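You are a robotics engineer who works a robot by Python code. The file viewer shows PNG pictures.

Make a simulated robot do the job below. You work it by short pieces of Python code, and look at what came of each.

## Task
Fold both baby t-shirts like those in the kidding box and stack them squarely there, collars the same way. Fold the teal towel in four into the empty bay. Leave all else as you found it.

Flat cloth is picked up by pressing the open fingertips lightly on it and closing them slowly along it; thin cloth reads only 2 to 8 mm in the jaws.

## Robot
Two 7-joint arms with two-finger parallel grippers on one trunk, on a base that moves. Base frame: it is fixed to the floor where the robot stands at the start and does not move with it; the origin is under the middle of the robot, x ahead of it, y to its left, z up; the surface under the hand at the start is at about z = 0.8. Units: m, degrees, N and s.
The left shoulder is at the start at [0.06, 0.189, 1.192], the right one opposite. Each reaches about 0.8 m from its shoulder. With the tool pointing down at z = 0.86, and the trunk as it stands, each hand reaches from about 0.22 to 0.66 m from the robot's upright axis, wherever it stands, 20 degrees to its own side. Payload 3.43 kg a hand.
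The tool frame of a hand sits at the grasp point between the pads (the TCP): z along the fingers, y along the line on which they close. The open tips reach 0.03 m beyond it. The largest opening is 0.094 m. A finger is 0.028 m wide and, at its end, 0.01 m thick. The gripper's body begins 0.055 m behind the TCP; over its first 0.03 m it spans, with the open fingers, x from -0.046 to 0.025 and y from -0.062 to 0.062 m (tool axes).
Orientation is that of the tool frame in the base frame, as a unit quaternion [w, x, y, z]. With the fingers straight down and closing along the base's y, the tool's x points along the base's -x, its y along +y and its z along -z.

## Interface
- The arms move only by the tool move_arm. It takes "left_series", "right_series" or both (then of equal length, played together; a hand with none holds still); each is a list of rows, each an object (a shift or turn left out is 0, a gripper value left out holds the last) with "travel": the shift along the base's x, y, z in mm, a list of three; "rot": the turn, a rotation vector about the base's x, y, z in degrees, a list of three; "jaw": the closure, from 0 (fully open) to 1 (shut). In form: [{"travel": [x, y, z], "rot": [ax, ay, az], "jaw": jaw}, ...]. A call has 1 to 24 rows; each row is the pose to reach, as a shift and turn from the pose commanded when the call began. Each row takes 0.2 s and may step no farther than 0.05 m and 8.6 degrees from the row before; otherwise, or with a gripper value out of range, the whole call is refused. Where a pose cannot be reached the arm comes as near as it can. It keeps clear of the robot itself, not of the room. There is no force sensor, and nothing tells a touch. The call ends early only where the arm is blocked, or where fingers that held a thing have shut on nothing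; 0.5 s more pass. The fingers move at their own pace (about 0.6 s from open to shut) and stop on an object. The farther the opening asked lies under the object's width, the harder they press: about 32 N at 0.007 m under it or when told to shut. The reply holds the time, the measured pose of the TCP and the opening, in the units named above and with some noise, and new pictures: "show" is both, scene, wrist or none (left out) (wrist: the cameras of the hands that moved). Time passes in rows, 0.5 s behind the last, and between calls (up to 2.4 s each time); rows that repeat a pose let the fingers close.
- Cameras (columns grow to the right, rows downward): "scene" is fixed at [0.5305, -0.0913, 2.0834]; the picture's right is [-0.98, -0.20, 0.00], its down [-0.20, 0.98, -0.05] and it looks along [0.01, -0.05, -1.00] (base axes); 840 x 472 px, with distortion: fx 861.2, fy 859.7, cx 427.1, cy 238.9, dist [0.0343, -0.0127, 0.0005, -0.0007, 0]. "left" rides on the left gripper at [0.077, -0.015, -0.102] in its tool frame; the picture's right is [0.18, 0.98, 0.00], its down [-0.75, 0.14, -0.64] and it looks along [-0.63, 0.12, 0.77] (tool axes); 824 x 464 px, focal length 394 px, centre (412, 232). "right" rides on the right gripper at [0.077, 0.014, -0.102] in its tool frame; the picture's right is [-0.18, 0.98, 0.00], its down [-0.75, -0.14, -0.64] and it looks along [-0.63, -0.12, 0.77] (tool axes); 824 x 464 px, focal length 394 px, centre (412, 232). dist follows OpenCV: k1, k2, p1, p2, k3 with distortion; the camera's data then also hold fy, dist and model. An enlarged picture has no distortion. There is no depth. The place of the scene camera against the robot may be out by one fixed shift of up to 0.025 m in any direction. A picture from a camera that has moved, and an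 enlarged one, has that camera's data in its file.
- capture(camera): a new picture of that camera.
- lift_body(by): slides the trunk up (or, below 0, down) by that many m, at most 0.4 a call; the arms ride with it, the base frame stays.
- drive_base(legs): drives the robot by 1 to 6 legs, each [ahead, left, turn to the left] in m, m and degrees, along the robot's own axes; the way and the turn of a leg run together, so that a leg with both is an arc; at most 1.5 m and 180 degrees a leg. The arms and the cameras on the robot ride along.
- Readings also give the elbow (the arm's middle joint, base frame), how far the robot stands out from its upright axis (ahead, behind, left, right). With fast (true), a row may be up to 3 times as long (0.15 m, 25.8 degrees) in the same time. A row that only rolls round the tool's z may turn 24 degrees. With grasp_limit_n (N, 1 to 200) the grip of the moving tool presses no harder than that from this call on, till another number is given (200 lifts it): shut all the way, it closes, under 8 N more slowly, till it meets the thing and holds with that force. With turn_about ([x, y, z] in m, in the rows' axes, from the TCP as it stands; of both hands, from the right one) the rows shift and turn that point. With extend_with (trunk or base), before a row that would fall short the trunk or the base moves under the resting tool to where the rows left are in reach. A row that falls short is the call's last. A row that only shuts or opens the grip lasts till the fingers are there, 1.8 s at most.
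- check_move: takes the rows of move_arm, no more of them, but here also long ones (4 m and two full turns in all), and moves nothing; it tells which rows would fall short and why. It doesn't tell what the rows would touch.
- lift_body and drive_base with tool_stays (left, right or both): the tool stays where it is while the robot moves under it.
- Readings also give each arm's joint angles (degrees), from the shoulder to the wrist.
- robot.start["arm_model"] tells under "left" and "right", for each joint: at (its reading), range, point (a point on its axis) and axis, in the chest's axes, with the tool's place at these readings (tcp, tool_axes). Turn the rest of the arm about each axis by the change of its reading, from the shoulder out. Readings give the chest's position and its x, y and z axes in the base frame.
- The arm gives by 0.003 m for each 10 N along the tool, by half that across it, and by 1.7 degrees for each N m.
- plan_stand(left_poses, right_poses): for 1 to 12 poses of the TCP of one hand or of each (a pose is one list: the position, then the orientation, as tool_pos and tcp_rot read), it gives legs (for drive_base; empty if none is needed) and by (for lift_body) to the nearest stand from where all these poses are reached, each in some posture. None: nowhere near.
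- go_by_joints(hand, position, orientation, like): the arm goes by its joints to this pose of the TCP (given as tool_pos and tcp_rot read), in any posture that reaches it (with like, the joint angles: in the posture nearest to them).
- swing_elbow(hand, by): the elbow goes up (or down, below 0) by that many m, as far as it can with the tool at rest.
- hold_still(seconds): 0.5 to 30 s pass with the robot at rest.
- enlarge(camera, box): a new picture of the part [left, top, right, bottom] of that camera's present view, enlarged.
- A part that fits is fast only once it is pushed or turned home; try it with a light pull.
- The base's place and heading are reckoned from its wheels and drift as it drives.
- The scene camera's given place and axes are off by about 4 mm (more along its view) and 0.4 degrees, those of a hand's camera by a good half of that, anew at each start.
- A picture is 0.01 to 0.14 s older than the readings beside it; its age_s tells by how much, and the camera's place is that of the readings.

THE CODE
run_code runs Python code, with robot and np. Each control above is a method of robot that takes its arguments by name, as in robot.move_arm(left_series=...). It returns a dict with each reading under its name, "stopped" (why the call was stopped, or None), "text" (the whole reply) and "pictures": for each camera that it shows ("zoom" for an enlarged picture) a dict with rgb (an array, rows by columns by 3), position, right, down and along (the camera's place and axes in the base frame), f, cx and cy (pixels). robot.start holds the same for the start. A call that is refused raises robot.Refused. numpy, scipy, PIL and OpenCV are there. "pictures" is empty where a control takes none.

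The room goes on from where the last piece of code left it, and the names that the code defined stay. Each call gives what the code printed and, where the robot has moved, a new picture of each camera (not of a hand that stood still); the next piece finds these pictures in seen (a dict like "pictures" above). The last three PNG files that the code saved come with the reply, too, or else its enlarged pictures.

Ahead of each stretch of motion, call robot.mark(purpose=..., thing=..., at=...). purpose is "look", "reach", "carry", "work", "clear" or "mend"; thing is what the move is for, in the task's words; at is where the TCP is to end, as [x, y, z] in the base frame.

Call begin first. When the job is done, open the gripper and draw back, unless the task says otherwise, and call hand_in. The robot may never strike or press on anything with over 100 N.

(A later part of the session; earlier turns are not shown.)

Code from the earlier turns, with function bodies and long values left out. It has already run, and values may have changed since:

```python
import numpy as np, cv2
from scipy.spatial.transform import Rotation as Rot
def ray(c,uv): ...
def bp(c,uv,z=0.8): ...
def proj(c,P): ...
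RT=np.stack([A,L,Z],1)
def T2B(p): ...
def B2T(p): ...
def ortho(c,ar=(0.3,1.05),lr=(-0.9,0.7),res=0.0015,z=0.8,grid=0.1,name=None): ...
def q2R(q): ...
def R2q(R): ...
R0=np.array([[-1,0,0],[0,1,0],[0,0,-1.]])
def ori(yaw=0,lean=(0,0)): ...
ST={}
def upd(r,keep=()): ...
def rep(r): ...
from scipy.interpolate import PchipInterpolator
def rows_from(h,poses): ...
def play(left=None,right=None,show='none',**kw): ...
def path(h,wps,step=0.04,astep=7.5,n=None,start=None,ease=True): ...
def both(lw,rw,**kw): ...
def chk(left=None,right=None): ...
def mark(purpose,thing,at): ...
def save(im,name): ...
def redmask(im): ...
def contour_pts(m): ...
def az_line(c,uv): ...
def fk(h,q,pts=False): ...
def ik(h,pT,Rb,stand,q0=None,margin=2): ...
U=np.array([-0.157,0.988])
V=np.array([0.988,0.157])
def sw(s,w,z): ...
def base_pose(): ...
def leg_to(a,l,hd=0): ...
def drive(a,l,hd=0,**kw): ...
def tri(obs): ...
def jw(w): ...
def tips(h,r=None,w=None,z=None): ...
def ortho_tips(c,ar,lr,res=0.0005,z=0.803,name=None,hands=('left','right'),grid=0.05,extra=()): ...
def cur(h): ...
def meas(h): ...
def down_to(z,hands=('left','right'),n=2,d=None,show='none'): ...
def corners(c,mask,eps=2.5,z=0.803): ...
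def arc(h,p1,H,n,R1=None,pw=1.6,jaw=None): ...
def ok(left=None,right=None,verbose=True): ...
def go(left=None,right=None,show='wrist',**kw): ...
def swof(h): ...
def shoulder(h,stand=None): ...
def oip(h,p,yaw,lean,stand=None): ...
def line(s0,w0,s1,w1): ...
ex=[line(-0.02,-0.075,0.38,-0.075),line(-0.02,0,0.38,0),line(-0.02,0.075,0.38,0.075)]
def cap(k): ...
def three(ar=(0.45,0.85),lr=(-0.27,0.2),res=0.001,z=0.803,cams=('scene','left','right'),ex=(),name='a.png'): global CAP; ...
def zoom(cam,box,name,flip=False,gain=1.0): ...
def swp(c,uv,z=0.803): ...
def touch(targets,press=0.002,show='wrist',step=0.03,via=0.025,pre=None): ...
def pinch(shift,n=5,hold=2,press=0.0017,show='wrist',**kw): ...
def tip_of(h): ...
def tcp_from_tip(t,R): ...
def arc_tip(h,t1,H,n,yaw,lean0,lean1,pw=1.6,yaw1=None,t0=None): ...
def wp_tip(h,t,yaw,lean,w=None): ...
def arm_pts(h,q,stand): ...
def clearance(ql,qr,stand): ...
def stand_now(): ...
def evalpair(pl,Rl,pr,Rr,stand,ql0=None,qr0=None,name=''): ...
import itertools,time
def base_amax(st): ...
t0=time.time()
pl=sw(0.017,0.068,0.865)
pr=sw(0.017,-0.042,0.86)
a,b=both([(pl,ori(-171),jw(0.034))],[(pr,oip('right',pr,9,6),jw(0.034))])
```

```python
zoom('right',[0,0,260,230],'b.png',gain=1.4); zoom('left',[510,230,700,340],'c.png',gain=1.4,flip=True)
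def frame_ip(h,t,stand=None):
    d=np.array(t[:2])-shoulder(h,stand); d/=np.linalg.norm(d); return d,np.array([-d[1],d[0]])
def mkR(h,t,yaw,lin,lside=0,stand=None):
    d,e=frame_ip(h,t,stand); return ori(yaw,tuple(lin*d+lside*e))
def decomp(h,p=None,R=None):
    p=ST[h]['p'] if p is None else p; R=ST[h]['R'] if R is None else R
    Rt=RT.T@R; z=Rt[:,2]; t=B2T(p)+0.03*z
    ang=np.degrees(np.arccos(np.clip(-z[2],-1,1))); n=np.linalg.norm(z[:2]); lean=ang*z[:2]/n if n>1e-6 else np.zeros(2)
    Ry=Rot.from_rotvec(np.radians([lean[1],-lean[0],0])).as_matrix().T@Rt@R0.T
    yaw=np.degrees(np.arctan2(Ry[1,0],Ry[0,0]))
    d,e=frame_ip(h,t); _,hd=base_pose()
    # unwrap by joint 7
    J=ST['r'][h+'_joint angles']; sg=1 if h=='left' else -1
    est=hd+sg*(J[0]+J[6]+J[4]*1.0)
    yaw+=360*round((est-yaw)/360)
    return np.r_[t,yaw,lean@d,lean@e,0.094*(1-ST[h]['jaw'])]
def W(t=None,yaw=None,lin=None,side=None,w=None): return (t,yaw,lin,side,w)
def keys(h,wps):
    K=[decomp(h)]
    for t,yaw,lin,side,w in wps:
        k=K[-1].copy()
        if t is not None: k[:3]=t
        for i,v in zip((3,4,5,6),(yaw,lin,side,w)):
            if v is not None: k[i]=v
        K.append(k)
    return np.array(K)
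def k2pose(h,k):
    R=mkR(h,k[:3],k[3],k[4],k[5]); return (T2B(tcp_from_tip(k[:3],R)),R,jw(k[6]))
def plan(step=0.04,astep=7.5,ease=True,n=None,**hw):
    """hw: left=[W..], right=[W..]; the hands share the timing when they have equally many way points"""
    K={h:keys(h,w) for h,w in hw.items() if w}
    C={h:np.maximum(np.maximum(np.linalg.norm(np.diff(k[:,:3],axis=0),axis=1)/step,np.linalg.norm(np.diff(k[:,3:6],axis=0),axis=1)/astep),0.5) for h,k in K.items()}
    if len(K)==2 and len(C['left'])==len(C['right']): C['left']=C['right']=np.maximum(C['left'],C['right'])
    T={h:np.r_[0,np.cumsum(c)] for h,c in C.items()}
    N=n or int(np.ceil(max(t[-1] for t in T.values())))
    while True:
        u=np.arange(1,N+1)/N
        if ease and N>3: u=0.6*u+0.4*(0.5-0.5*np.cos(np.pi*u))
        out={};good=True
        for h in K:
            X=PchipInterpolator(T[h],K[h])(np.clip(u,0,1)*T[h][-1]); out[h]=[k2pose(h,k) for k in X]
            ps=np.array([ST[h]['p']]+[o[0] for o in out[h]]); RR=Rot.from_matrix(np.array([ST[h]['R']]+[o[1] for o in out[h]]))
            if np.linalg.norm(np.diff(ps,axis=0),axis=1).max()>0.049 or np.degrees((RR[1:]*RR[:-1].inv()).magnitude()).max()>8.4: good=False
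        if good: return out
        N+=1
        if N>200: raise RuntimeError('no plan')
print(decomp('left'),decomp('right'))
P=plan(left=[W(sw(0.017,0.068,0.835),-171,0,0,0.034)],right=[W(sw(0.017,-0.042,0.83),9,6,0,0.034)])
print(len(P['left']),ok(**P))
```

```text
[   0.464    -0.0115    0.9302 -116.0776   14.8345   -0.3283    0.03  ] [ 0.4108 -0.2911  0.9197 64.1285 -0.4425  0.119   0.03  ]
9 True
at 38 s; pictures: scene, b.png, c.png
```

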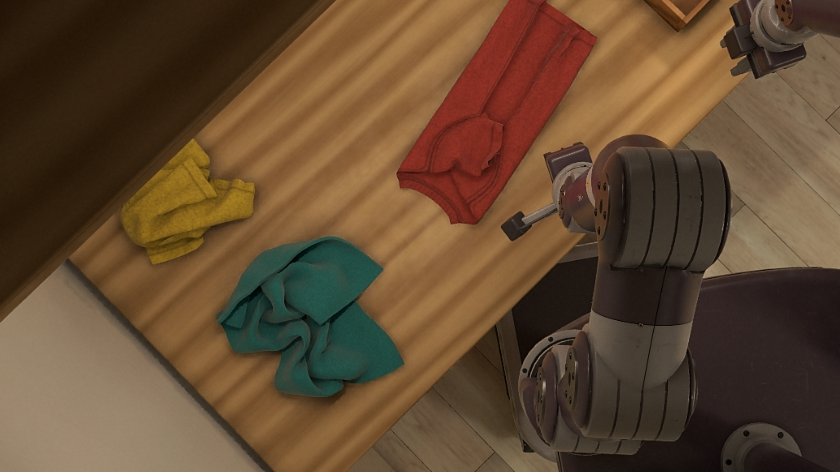

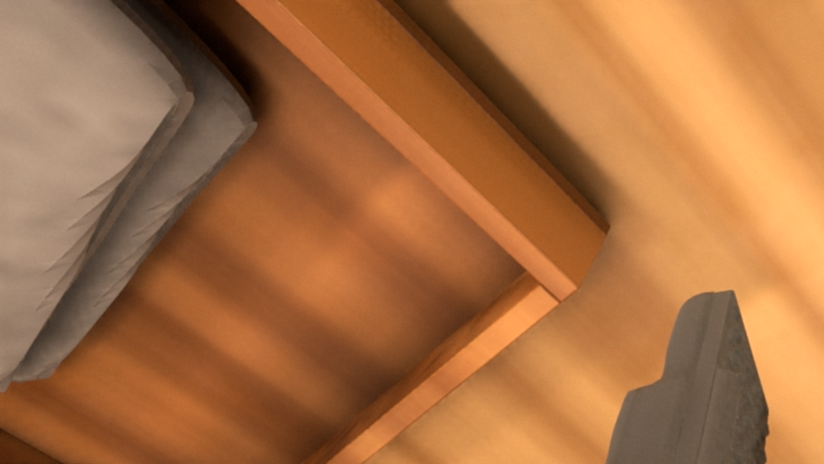

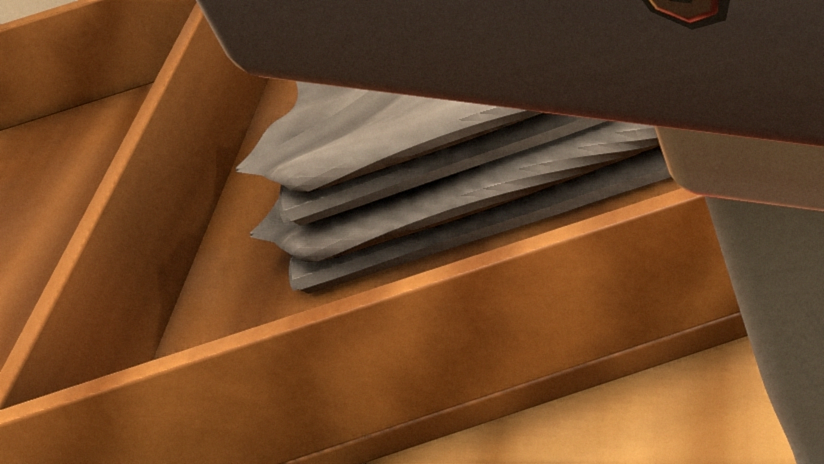

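```python
r=go(**P)
three(ar=(0.5,0.78),lr=(-0.3,-0.05),res=0.0006,z=0.803,ex=ex)
```

```text
left tcp [ 0.6921 -0.175   0.8642] z [ 0. -0. -1.] y [ 0.16 -0.99  0.  ] w 0.0337 J [-6.9, 77.8, -2.2, 56.9, 0.0, 47.3, -129.4] elb [ 0.52 -0.03  1.23]
right tcp [ 0.5807 -0.193   0.8592] z [ 0.1  -0.02 -0.99] y [-0.16  0.99 -0.03] w 0.0326 J [-27.2, 60.6, 19.3, 63.0, -0.3, 31.2, -16.2] elb [ 0.37 -0.16  1.26]
t 41.6 base [0.1264 0.0643] -34.8 chest z 1.1878 stopped None
at 42 s; pictures: scene, right, left, a.png
```

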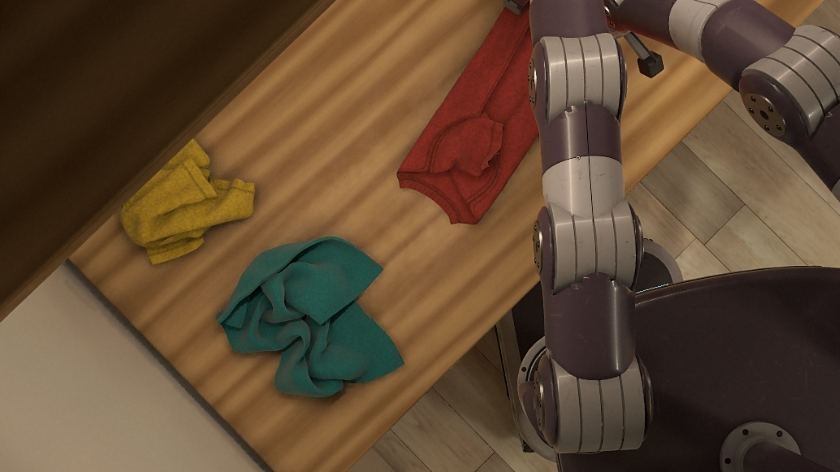

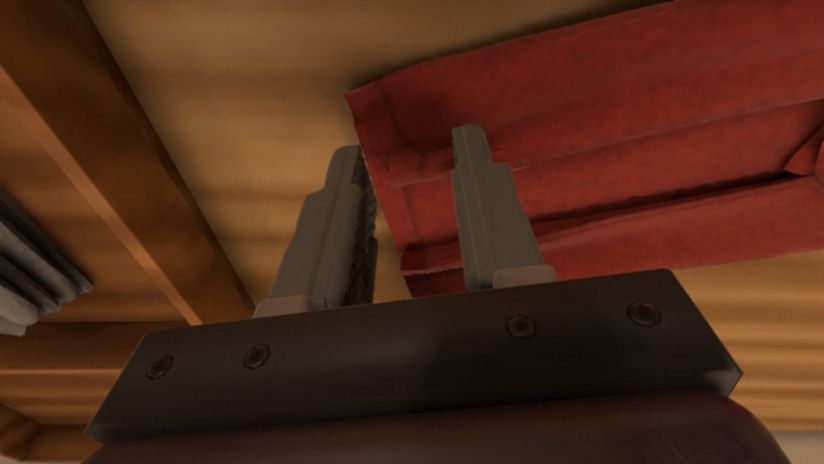

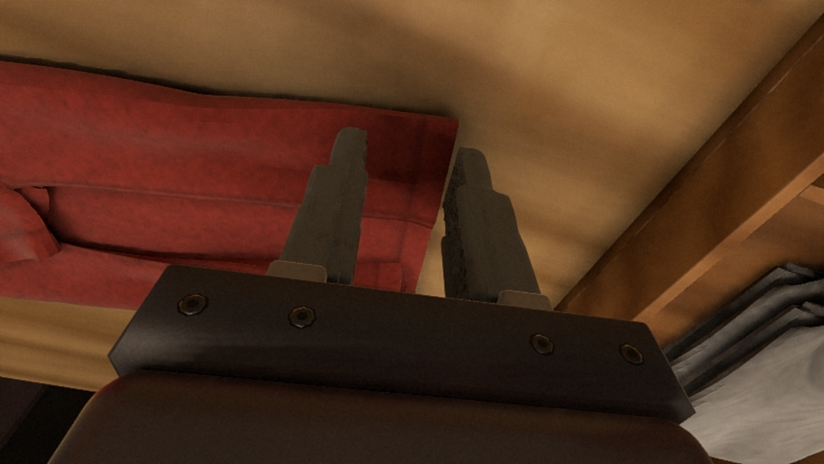

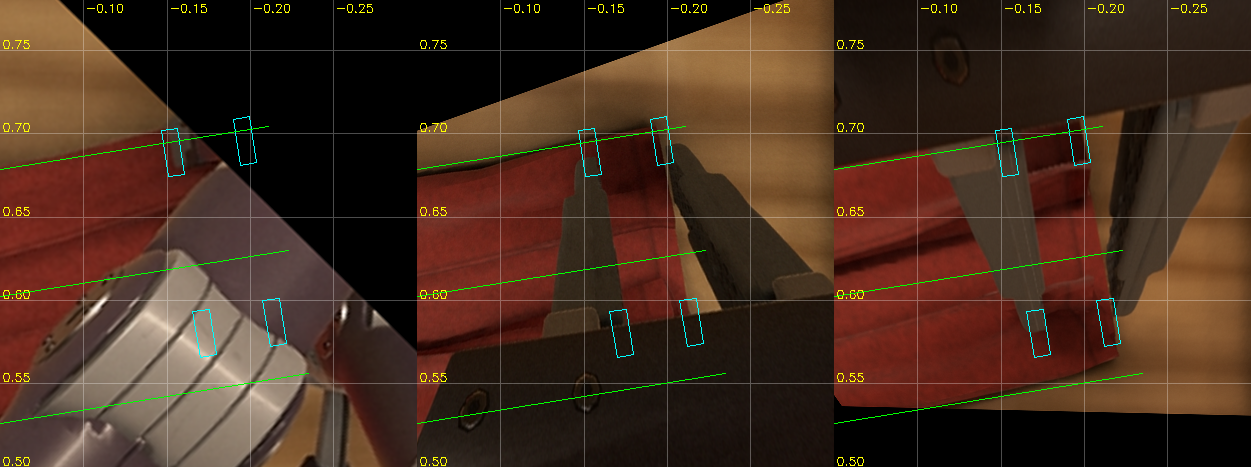

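```python
def settle(hands,show='wrist'):
    for it in range(5):
        d={h:meas(h)[2]-cur(h)[2] for h in hands}; print('give',{h:round(float(v),4) for h,v in d.items()})
        need={h:cur(h)[2]-0.003 for h in d if d[h]<0.0009}
        if not need: break
        play(show=show,**{h:[(T2B(np.r_[cur(h)[:2],z]),ST[h]['R'],ST[h]['jaw'])] for h,z in need.items()})
r=go(**plan(step=0.012,left=[W(sw(0.018,0.062,0.8045))],right=[W(sw(0.018,-0.046,0.7965))]),show='none')
settle(['left','right'])
mark('work','red baby t-shirt, hem up to the collar',sw(0.33,0,0.85))
r=pinch({'left':0.013*U,'right':0.013*U},n=4)
zoom('right',[310,50,490,190],'b.png',gain=1.6); zoom('left',[320,50,500,190],'c.png',gain=1.6)
print(swof('left'),swof('right'))
```

```text
left tcp [ 0.6867 -0.1758  0.839 ] z [ 0.01 -0.01 -1.  ] y [ 0.16 -0.99  0.01] w 0.0337 J [-7.4, 81.1, -1.6, 54.6, -0.1, 45.3, -129.0] elb [ 0.52 -0.03  1.21]
right tcp [ 0.5763 -0.1929  0.8294] z [ 0.1  -0.01 -0.99] y [-0.16  0.99 -0.03] w 0.0326 J [-27.0, 64.9, 19.8, 60.5, 0.0, 28.8, -16.7] elb [ 0.37 -0.17  1.24]
t 42.7 base [0.1264 0.0643] -34.8 chest z 1.1882 stopped None
give {'left': 0.0045, 'right': 0.0031}
left tcp [ 0.6843 -0.1638  0.84  ] z [ 0.   -0.01 -1.  ] y [ 0.15 -0.99  0.01] w 0.0067 J [-6.5, 78.1, 0.0, 58.7, 0.3, 42.9, -130.2] elb [ 0.52 -0.02  1.22]
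right tcp [ 0.5736 -0.1801  0.8296] z [ 0.11 -0.01 -0.99] y [-0.15  0.99 -0.03] w 0.0048 J [-28.6, 63.7, 20.6, 61.9, -0.6, 27.6, -14.6] elb [ 0.37 -0.16  1.24]
t 49.4 base [0.1264 0.0643] -34.8 chest z 1.1879 stopped None
[0.0299 0.0627 0.84  ] [ 0.0311 -0.0492  0.8296]
at 49 s; pictures: scene, right, left, b.png, c.png
```

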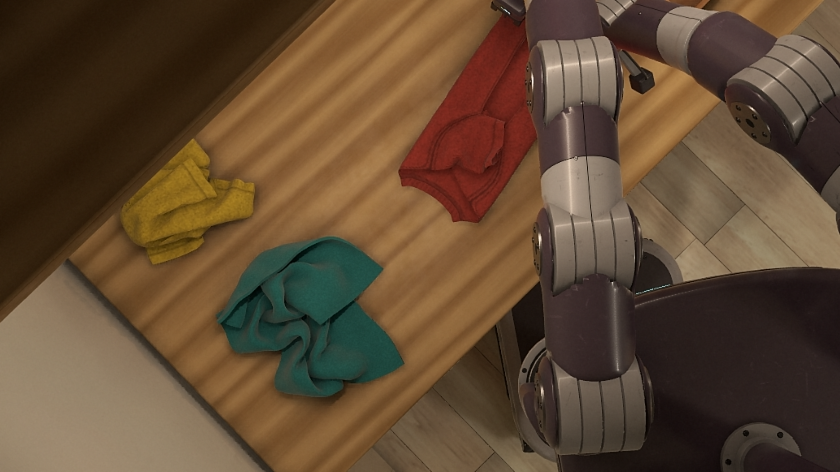

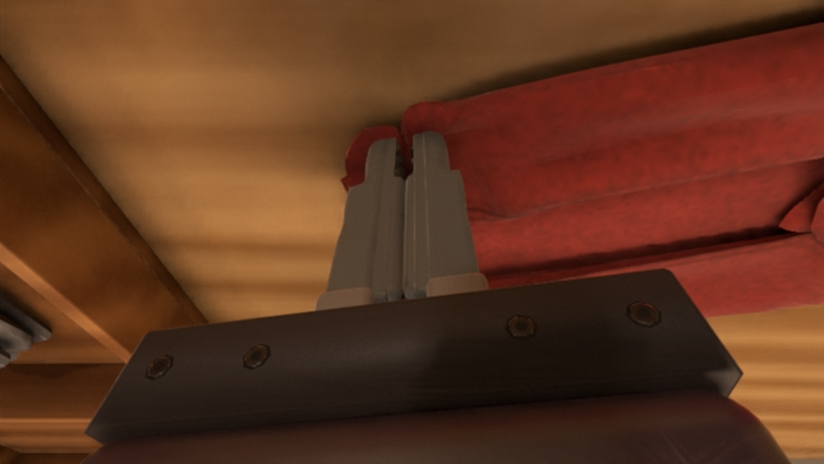

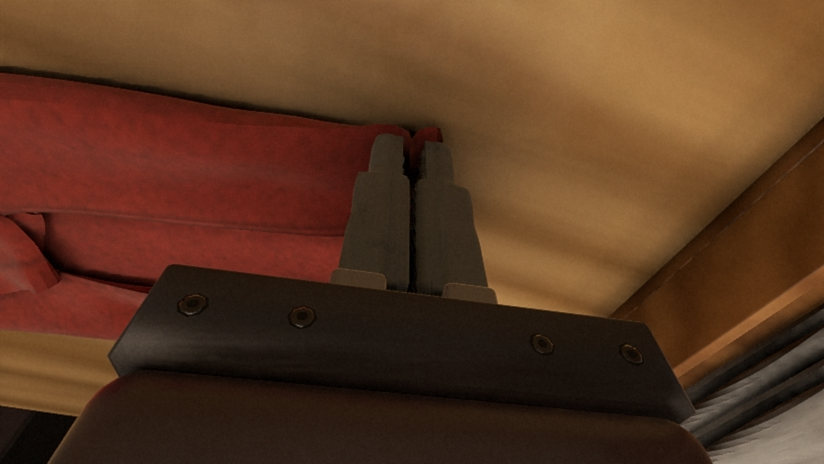

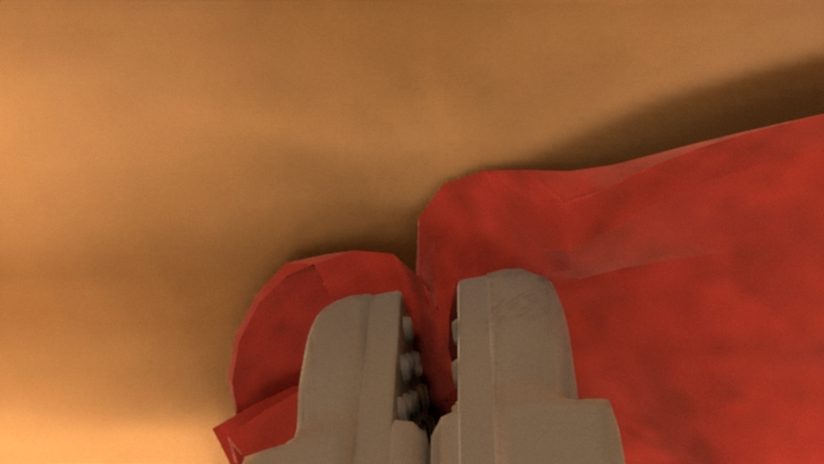

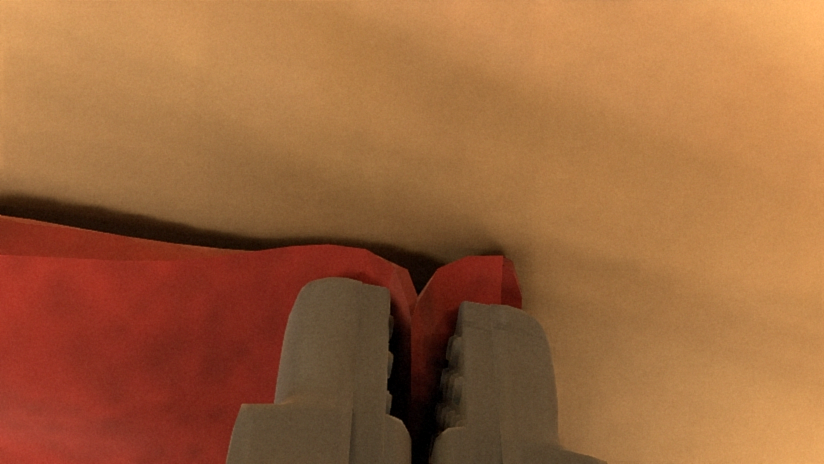

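```python
def arc_wps(h,t1,H,yaw1=None,lean1=None,pw=1.6,m=6,lean_from=0.0):
    """lean1: bench 2-vector (deg) of the finger direction at the end, or (lin,side) via dict"""
    k0=decomp(h); out=[]
    d,e_=frame_ip(h,t1)
    if lean1 is None: l1=k0[4:6]
    elif isinstance(lean1,dict): l1=np.array([lean1['lin'],lean1.get('side',0)])
    else: l1=np.array([lean1@d,lean1@e_])
    for i in range(1,m+1):
        e=i/m; t=k0[:3]+(np.array(t1)-k0[:3])*e; t[2]+=H*(1-abs(2*e-1)**pw)
        g=np.clip((e-lean_from)/(1-lean_from),0,1); l=k0[4:6]+(l1-k0[4:6])*g
        out.append(W(t,k0[3] if yaw1 is None else k0[3]+(yaw1-k0[3])*e,l[0],l[1]))
    return out
def joints_along(h,poses):
    st=stand_now(); q=ST['r'][h+'_joint angles']; out=[]
    for p,R,j in poses:
        q,e1,e2=ik(h,B2T(p),R,st,q); out.append(q)
    return np.array(out)
for ln in (20,12,0):
    P=plan(step=0.028,left=arc_wps('left',sw(0.316,0.050,0.807+0.018),0.095,lean1=-ln*U),right=arc_wps('right',sw(0.317,-0.058,0.799+0.018),0.095,lean1=-ln*U+7*V))
    g=ok(**P); print(ln,g,len(P['left']))
    if g: break
QL=joints_along('left',P['left']);QR=joints_along('right',P['right'])
for i in range(0,len(QL),2): print(QL[i].round(0),QR[i].round(0),clearance(QL[i],QR[i],stand_now()))
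```

```text
left hand would fall short: row 9, 10, 11, 12, 13 (row 9: joint 3, 7 at its end (1 is at the shoulder); short by 0.008 m and 1.0 degrees; another posture of the arm reaches the last pose; with extend_with the robot looks for a place from which the rows are in reach)
20 False 13
left hand would fall short: row 11, 12, 13 (row 11: joint 3, 7 at its end (1 is at the shoulder); short by 0.017 m and 1.0 degrees; another posture of the arm reaches the last pose; with extend_with the robot looks for a place from which the rows are in reach)
12 False 13
0 True 13
[  -5.   75.    1.   62.    0.   42. -131.] [-30.  62.  20.  63.  -0.  29. -13.] (np.float64(0.027), 5, 5)
[  -3.   65.    4.   74.    0.   38. -133.] [-34.  55.  22.  68.  -1.  29.  -9.] (np.float64(0.027), 5, 5)
[   1.   54.    7.   86.   -0.   34. -137.] [-39.  49.  22.  73.  -2.  30.  -3.] (np.float64(0.028), 5, 5)
[   7.   45.    9.   97.   -0.   29. -143.] [-47.  45.  22.  76.  -2.  31.   5.] (np.float64(0.028), 5, 5)
[  13.   43.   13.  103.   -0.   20. -150.] [-54.  49.  23.  73.  -3.  29.  13.] (np.float64(0.029), 5, 5)
[  19.   46.   17.  105.   -0.   13. -155.] [-59.  55.  22.  69.  -4.  28.  19.] (np.float64(0.025), 1, 2)
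[  23.   49.   19.  105.   -0.    8. -159.] [-62.  60.  22.  64.  -5.  27.  22.] (np.float64(0.018), 0, 2)
at 49 s; pictures: scene
```

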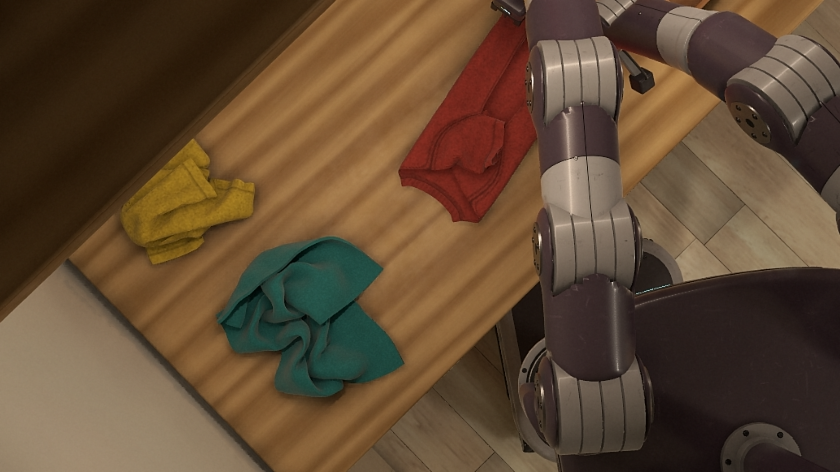

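```python
r=go(**P)
three(ar=(0.45,0.75),lr=(-0.1,0.2),res=0.0007,z=0.81,ex=ex+[line(0.175,-0.1,0.175,0.1),line(0.352,-0.1,0.352,0.1)])
```

```text
left tcp [0.6271 0.1172 0.8545] z [-0. -0. -1.] y [ 0.15 -0.99  0.  ] w 0.0067 J [23.3, 46.9, 21.1, 104.2, 0.1, 7.8, -159.8] elb [0.56 0.13 1.32]
right tcp [0.5158 0.0997 0.847 ] z [ 0.12  0.02 -0.99] y [-0.15  0.99 -0.  ] w 0.0026 J [-62.4, 58.5, 23.1, 65.6, -5.4, 26.2, 23.5] elb [0.33 0.01 1.26]
t 52.6 base [0.1264 0.0643] -34.8 chest z 1.1877 stopped None
at 53 s; pictures: scene, right, left, a.png
```

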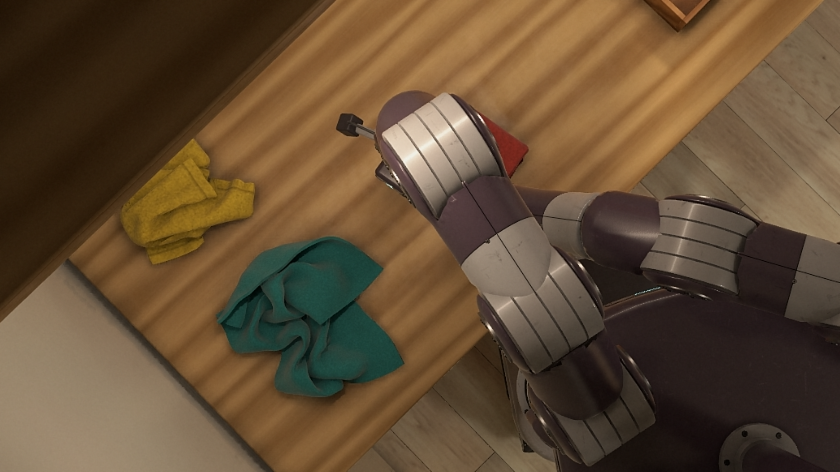

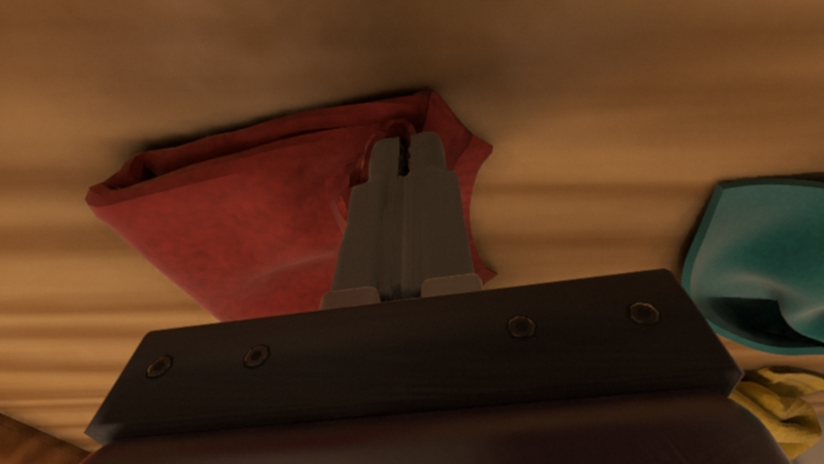

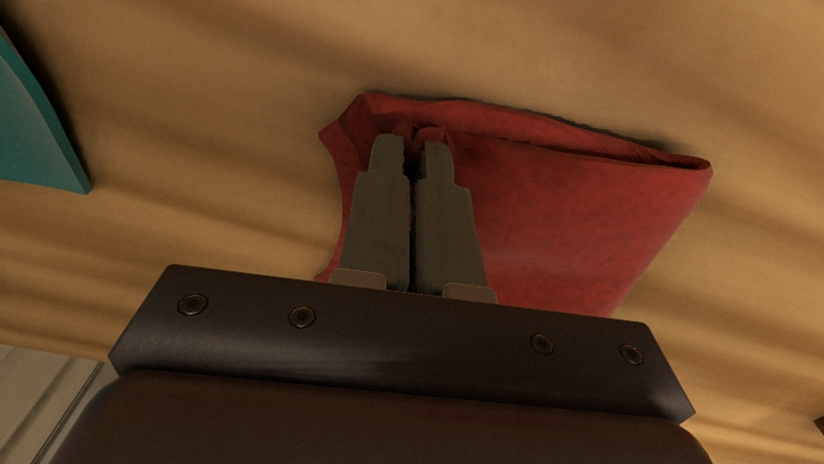

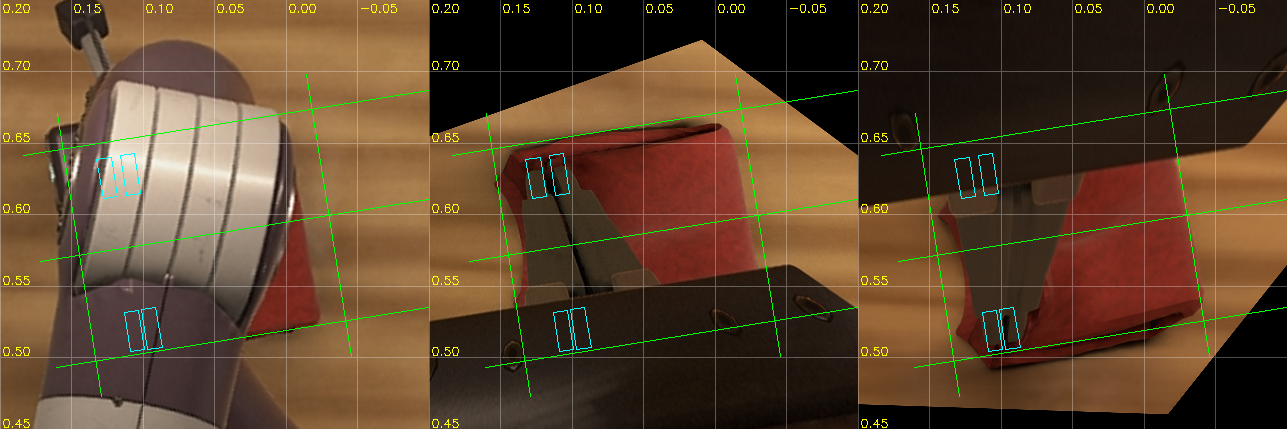

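```python
mark('clear','red baby t-shirt, half fold',sw(0.3,0,0.9))
P=plan(step=0.016,left=[W(sw(0.329,0.050,0.825),w=0.026),W(sw(0.350,0.050,0.824)),W(sw(0.356,0.050,0.85),w=0.036),W(sw(0.29,0.052,0.875))],
 right=[W(sw(0.330,-0.058,0.817),w=0.026),W(sw(0.351,-0.058,0.816)),W(sw(0.357,-0.058,0.845),w=0.036),W(sw(0.29,-0.056,0.868))])
r=go(**P)
three(ar=(0.45,0.75),lr=(-0.1,0.2),res=0.0007,z=0.81,ex=ex+[line(0.175,-0.1,0.175,0.1),line(0.352,-0.1,0.352,0.1)])
```

```text
left tcp [0.6324 0.0917 0.9048] z [-0. -0. -1.] y [ 0.15 -0.99  0.  ] w 0.0348 J [19.5, 39.9, 18.6, 106.6, 0.8, 15.0, -156.8] elb [0.53 0.12 1.36]
right tcp [0.5226 0.0742 0.8975] z [ 0.12  0.01 -0.99] y [-0.16  0.99 -0.01] w 0.0355 J [-59.4, 49.9, 23.4, 71.4, -4.9, 28.7, 19.8] elb [ 0.33 -0.01  1.3 ]
t 55.5 base [0.1264 0.0643] -34.8 chest z 1.1877 stopped None
at 56 s; pictures: scene, right, left, a.png
```

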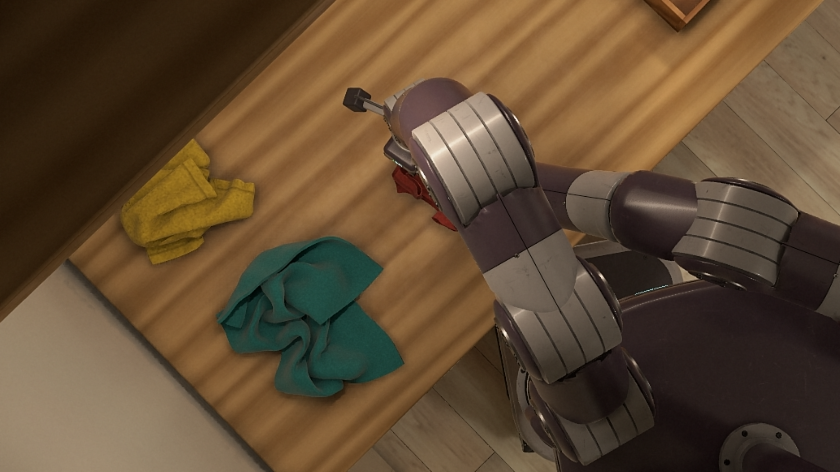

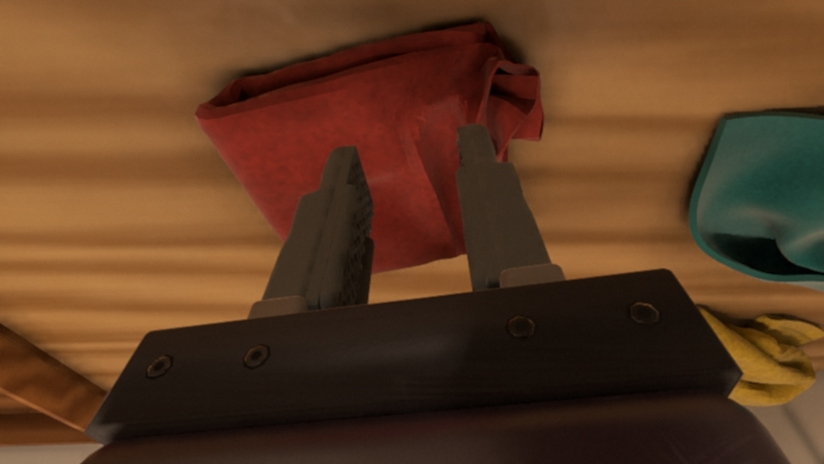

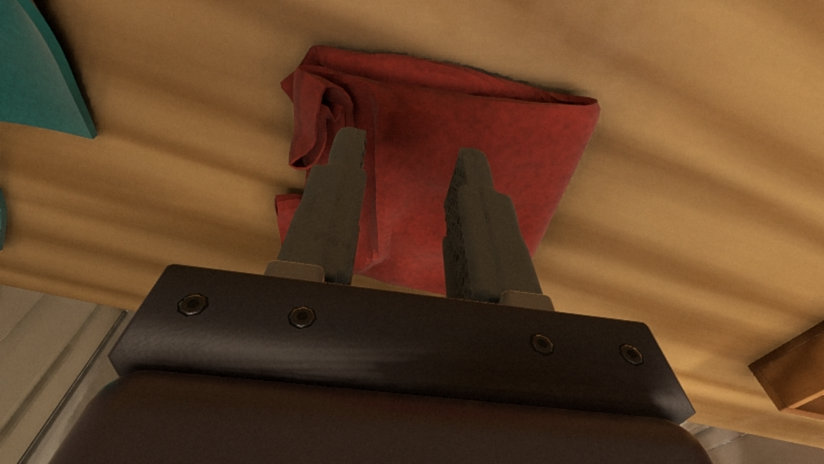

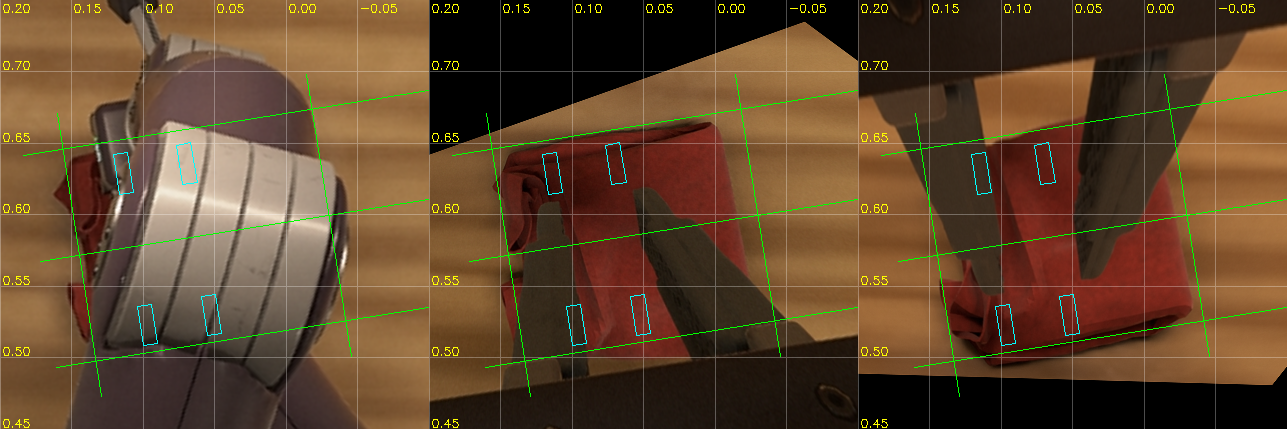

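```python
zoom('right',[180,0,560,280],'b.png',gain=1.7); zoom('left',[250,20,620,300],'c.png',gain=1.6)
print(tri([(CAP['right'],(195,112)),(CAP['left'],(522,300))]))
for z in (0.80,0.81,0.82): print(z,swp(CAP['right'],[(195,115),(280,243),(235,80),(487,22)],z).round(3).tolist(),swp(CAP['left'],[(600,102),(535,255),(315,46)],z+0.007).round(3).tolist())
```

```text
(array([ 0.5267, -0.0279,  0.8218]), np.float64(0.0019264365395067224))
0.8 [[0.175, -0.061], [0.176, 0.044], [0.206, -0.074], [0.329, -0.078]] [[0.194, 0.068], [0.185, -0.042], [0.34, 0.068]]
0.81 [[0.182, -0.065], [0.183, 0.034], [0.211, -0.078], [0.328, -0.082]] [[0.199, 0.071], [0.191, -0.033], [0.338, 0.071]]
0.82 [[0.189, -0.07], [0.19, 0.024], [0.216, -0.082], [0.327, -0.086]] [[0.205, 0.074], [0.197, -0.025], [0.336, 0.075]]
at 56 s; pictures: b.png, c.png
```

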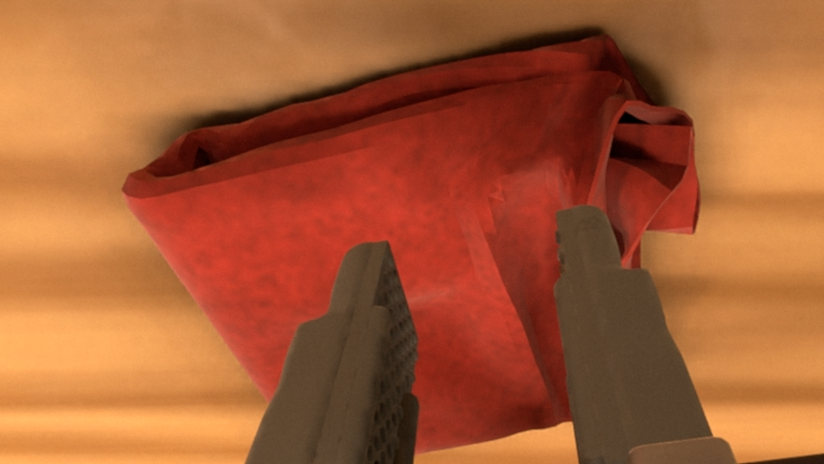

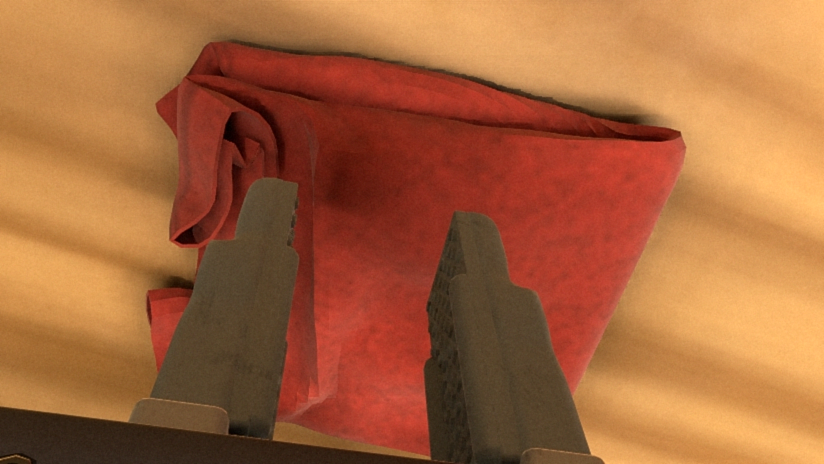

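```python
mark('reach','folded red baby t-shirt, closed end',sw(0.2,0,0.835))
P=plan(step=0.022,left=[W(sw(0.215,0.052,0.85),w=0.042),W(sw(0.206,0.052,0.825)),W(sw(0.206,0.052,0.8085))],
 right=[W(sw(0.205,-0.055,0.843),lin=6,side=0,w=0.042),W(sw(0.196,-0.055,0.818)),W(sw(0.196,-0.055,0.7995))])
r=go(**P); settle(['left','right'])
zoom('right',[280,30,540,220],'b.png',gain=1.8); zoom('left',[290,30,550,220],'c.png',gain=1.6)
```

```text
left tcp [0.6449 0.008  0.8413] z [ 0.  0. -1.] y [ 0.15 -0.99 -0.  ] w 0.0425 J [8.2, 54.6, 17.5, 91.6, -0.8, 16.2, -143.9] elb [0.55 0.06 1.3 ]
right tcp [ 0.539  -0.0189  0.832 ] z [ 0.1   0.02 -0.99] y [-0.16  0.99  0.  ] w 0.0422 J [-47.5, 58.1, 25.3, 67.5, -0.2, 23.0, 3.8] elb [ 0.36 -0.06  1.26]
t 57.3 base [0.1264 0.0643] -34.8 chest z 1.1882 stopped None
give {'left': 0.0028, 'right': 0.0027}
at 58 s; pictures: scene, right, left, b.png, c.png
```

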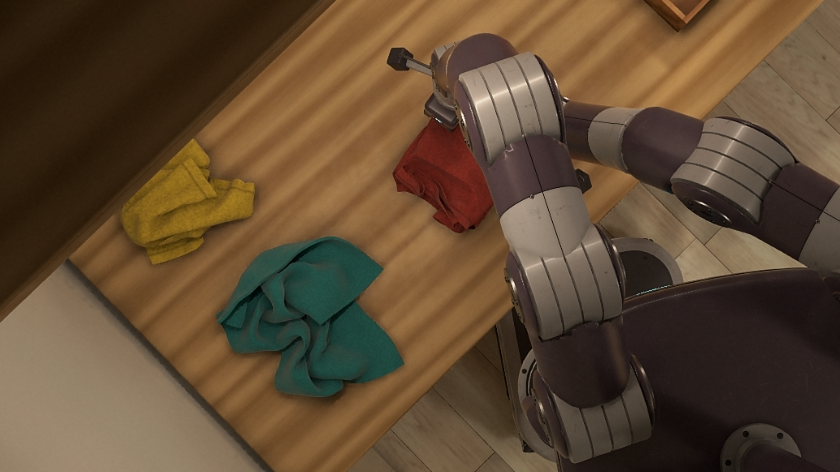

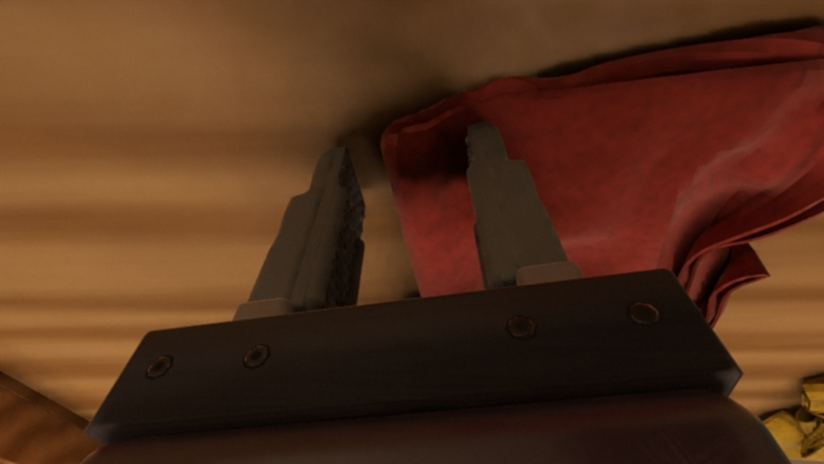

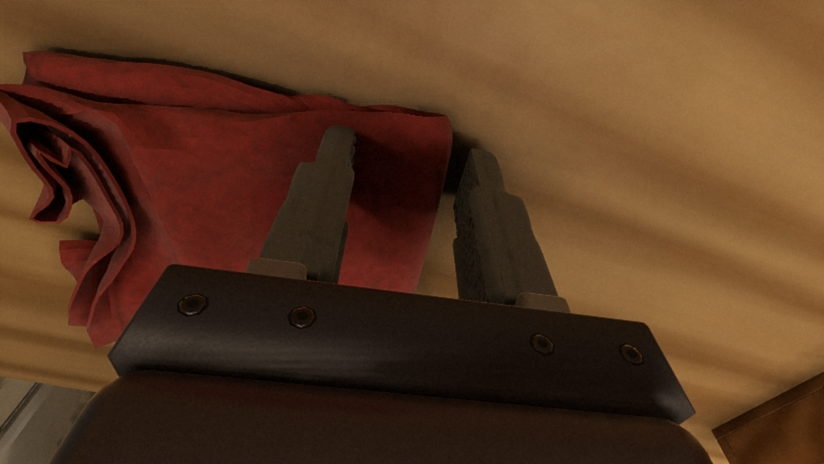

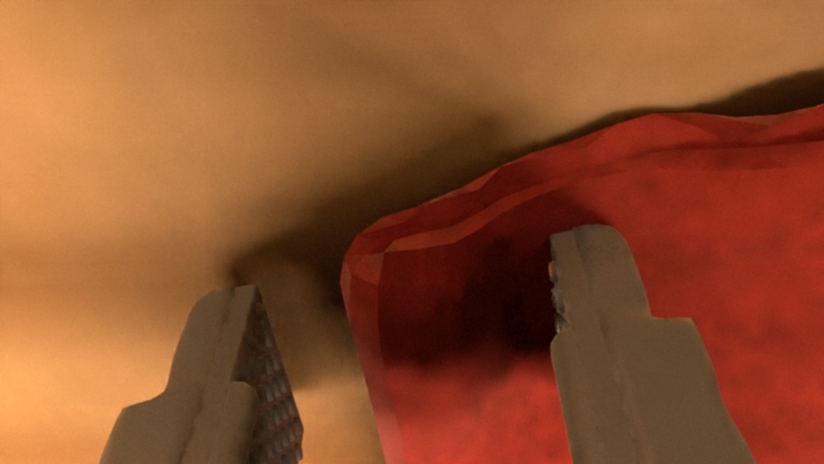

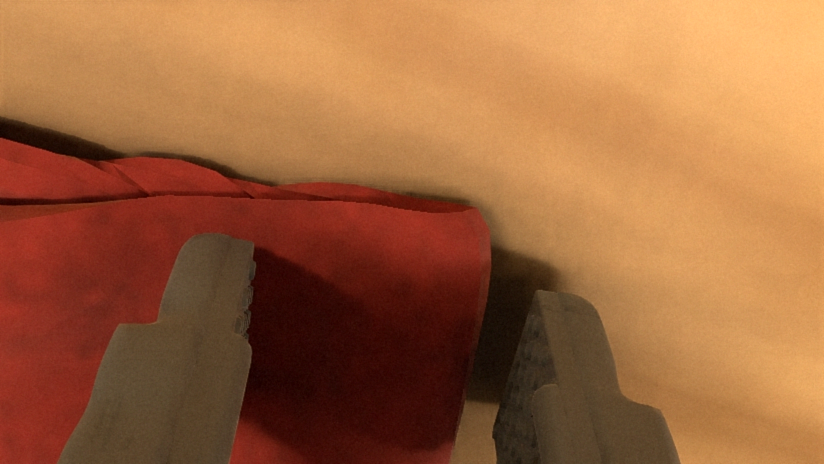

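```python
mark('carry','folded red baby t-shirt',[0.53,-0.468,0.89])
r=pinch({'left':0.016*U,'right':0.016*U},n=5,press=0.0012)
zoom('right',[280,30,540,220],'b.png',gain=1.8); zoom('left',[290,30,550,220],'c.png',gain=1.6)
print(swof('left'),swof('right'))
```

```text
left tcp [0.6431 0.0234 0.8424] z [ 0. -0. -1.] y [ 0.16 -0.99  0.  ] w 0.0078 J [10.3, 53.2, 18.3, 93.6, 0.2, 14.7, -146.8] elb [0.55 0.07 1.3 ]
right tcp [ 0.5375 -0.0034  0.8328] z [ 0.11  0.03 -0.99] y [-0.16  0.99  0.01] w 0.007 J [-49.3, 58.1, 25.2, 67.3, -0.2, 23.1, 5.7] elb [ 0.36 -0.05  1.26]
t 59.8 base [0.1264 0.0643] -34.8 chest z 1.1879 stopped None
[0.2213 0.0514 0.8424] [ 0.2114 -0.0572  0.8328]
at 60 s; pictures: scene, right, left, b.png, c.png
```

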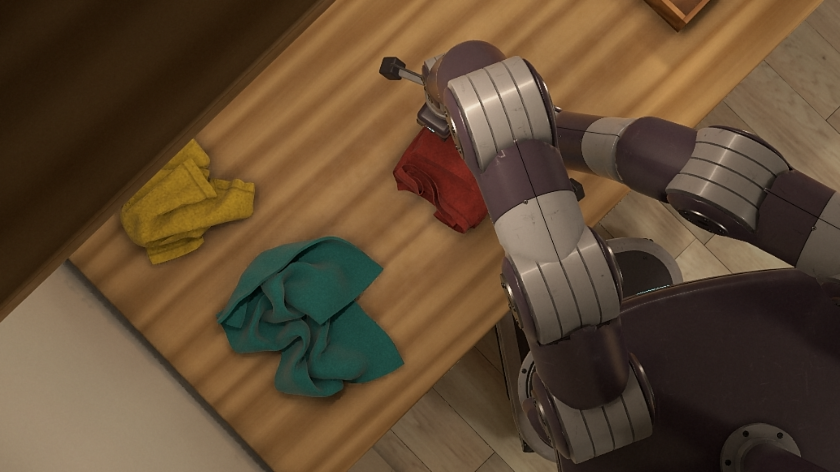

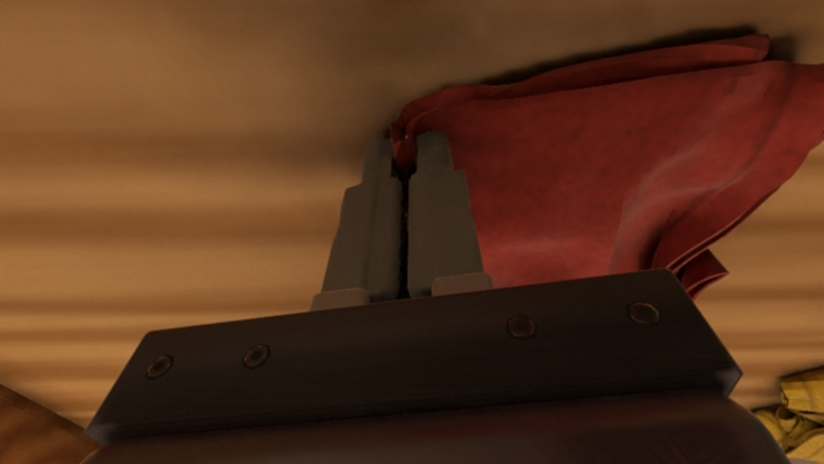

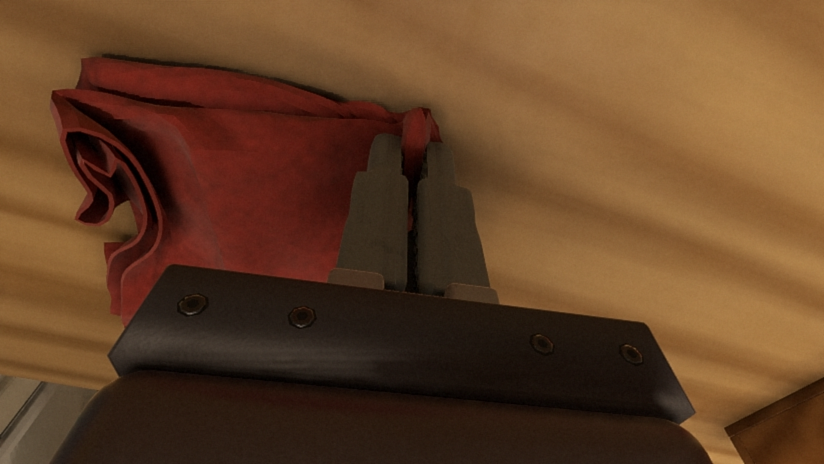

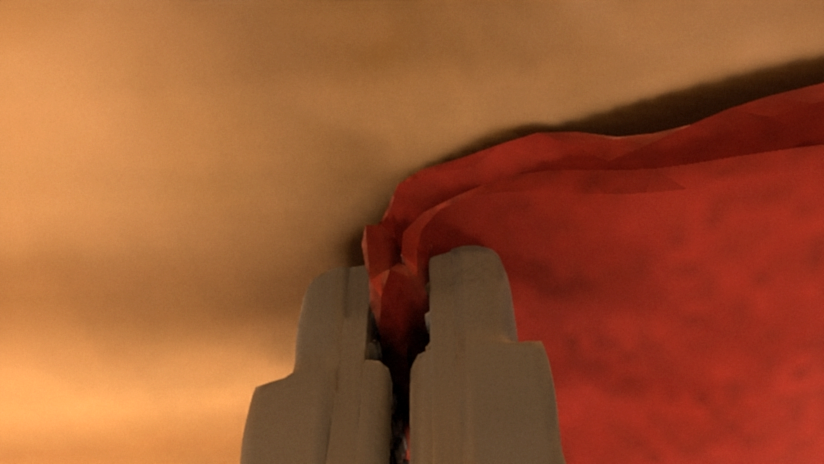

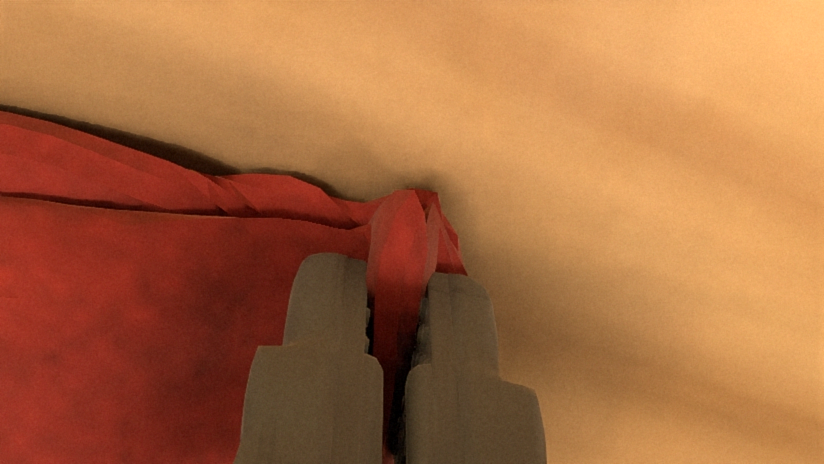

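```python
def pair(c,ang,gap,dz=0.0):
    d=np.array([np.cos(np.radians(ang)),np.sin(np.radians(ang)),0])*gap/2; c=np.array(c,float)
    return c+d+[0,0,dz/2],c-d-[0,0,dz/2]
kl,kr=decomp('left'),decomp('right'); c0=(kl[:3]+kr[:3])/2; dv=kl[:3]-kr[:3]; gap=np.linalg.norm(dv[:2]); ang0=np.degrees(np.arctan2(dv[1],dv[0])); print(c0,gap,ang0,kl,kr)
bp_,hd=base_pose(); fwd=np.array([np.cos(np.radians(hd)),np.sin(np.radians(hd))])
seq=[(c0+np.r_[0.02*U,0.06],ang0,0.008,0,3,6),(c0+np.r_[0.03*U,0.15],ang0,0.005,0,3,7),(np.r_[c0[:2]-[0.02,0.04],1.02],25,0.003,14,5,8),(np.r_[bp_+0.47*fwd,1.04],hd+90,0.003,46,10,10)]
lw=[];rw=[]
for c,ang,dz,dy,ll,lr in seq:
    a,b=pair(c,ang,gap,dz); lw.append(W(a,-171+dy,ll,0)); rw.append(W(b,9+dy,lr,0))
P=plan(step=0.03,astep=5,left=lw,right=rw)
print(len(P['left']),[round(np.linalg.norm((a[0]+0.03*a[1][:,2])-(b[0]+0.03*b[1][:,2])),3) for a,b in zip(P['left'],P['right'])])
r=go(**P)
```

```text
[0.5915 0.0111 0.8055] 0.10750887571265925 14.368435650457611 [   0.6436    0.0244    0.8101 -171.        0.        0.        0.    ] [ 0.5395 -0.0023  0.801   9.      5.9968 -0.1963  0.    ]
16 [np.float64(0.108), np.float64(0.108), np.float64(0.108), np.float64(0.108), np.float64(0.108), np.float64(0.108), np.float64(0.107), np.float64(0.107), np.float64(0.108), np.float64(0.107), np.float64(0.107), np.float64(0.106), np.float64(0.106), np.float64(0.106), np.float64(0.107), np.float64(0.108)]
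left tcp [ 0.5395 -0.1559  1.0703] z [ 0.1  -0.14 -0.98] y [ 0.81 -0.57  0.17] w 0.007 J [-18.7, 23.1, 10.2, 103.8, -0.1, 32.7, -71.9] elb [0.39 0.04 1.45]
right tcp [ 0.4762 -0.2475  1.0685] z [ 0.17 -0.05 -0.99] y [-0.81  0.57 -0.16] w 0.0067 J [-17.9, 16.0, 24.1, 95.3, 0.2, 34.6, -72.0] elb [ 0.23 -0.17  1.44]
t 64.1 base [0.1264 0.0643] -34.8 chest z 1.1877 stopped None
at 64 s; pictures: scene, right, left
```

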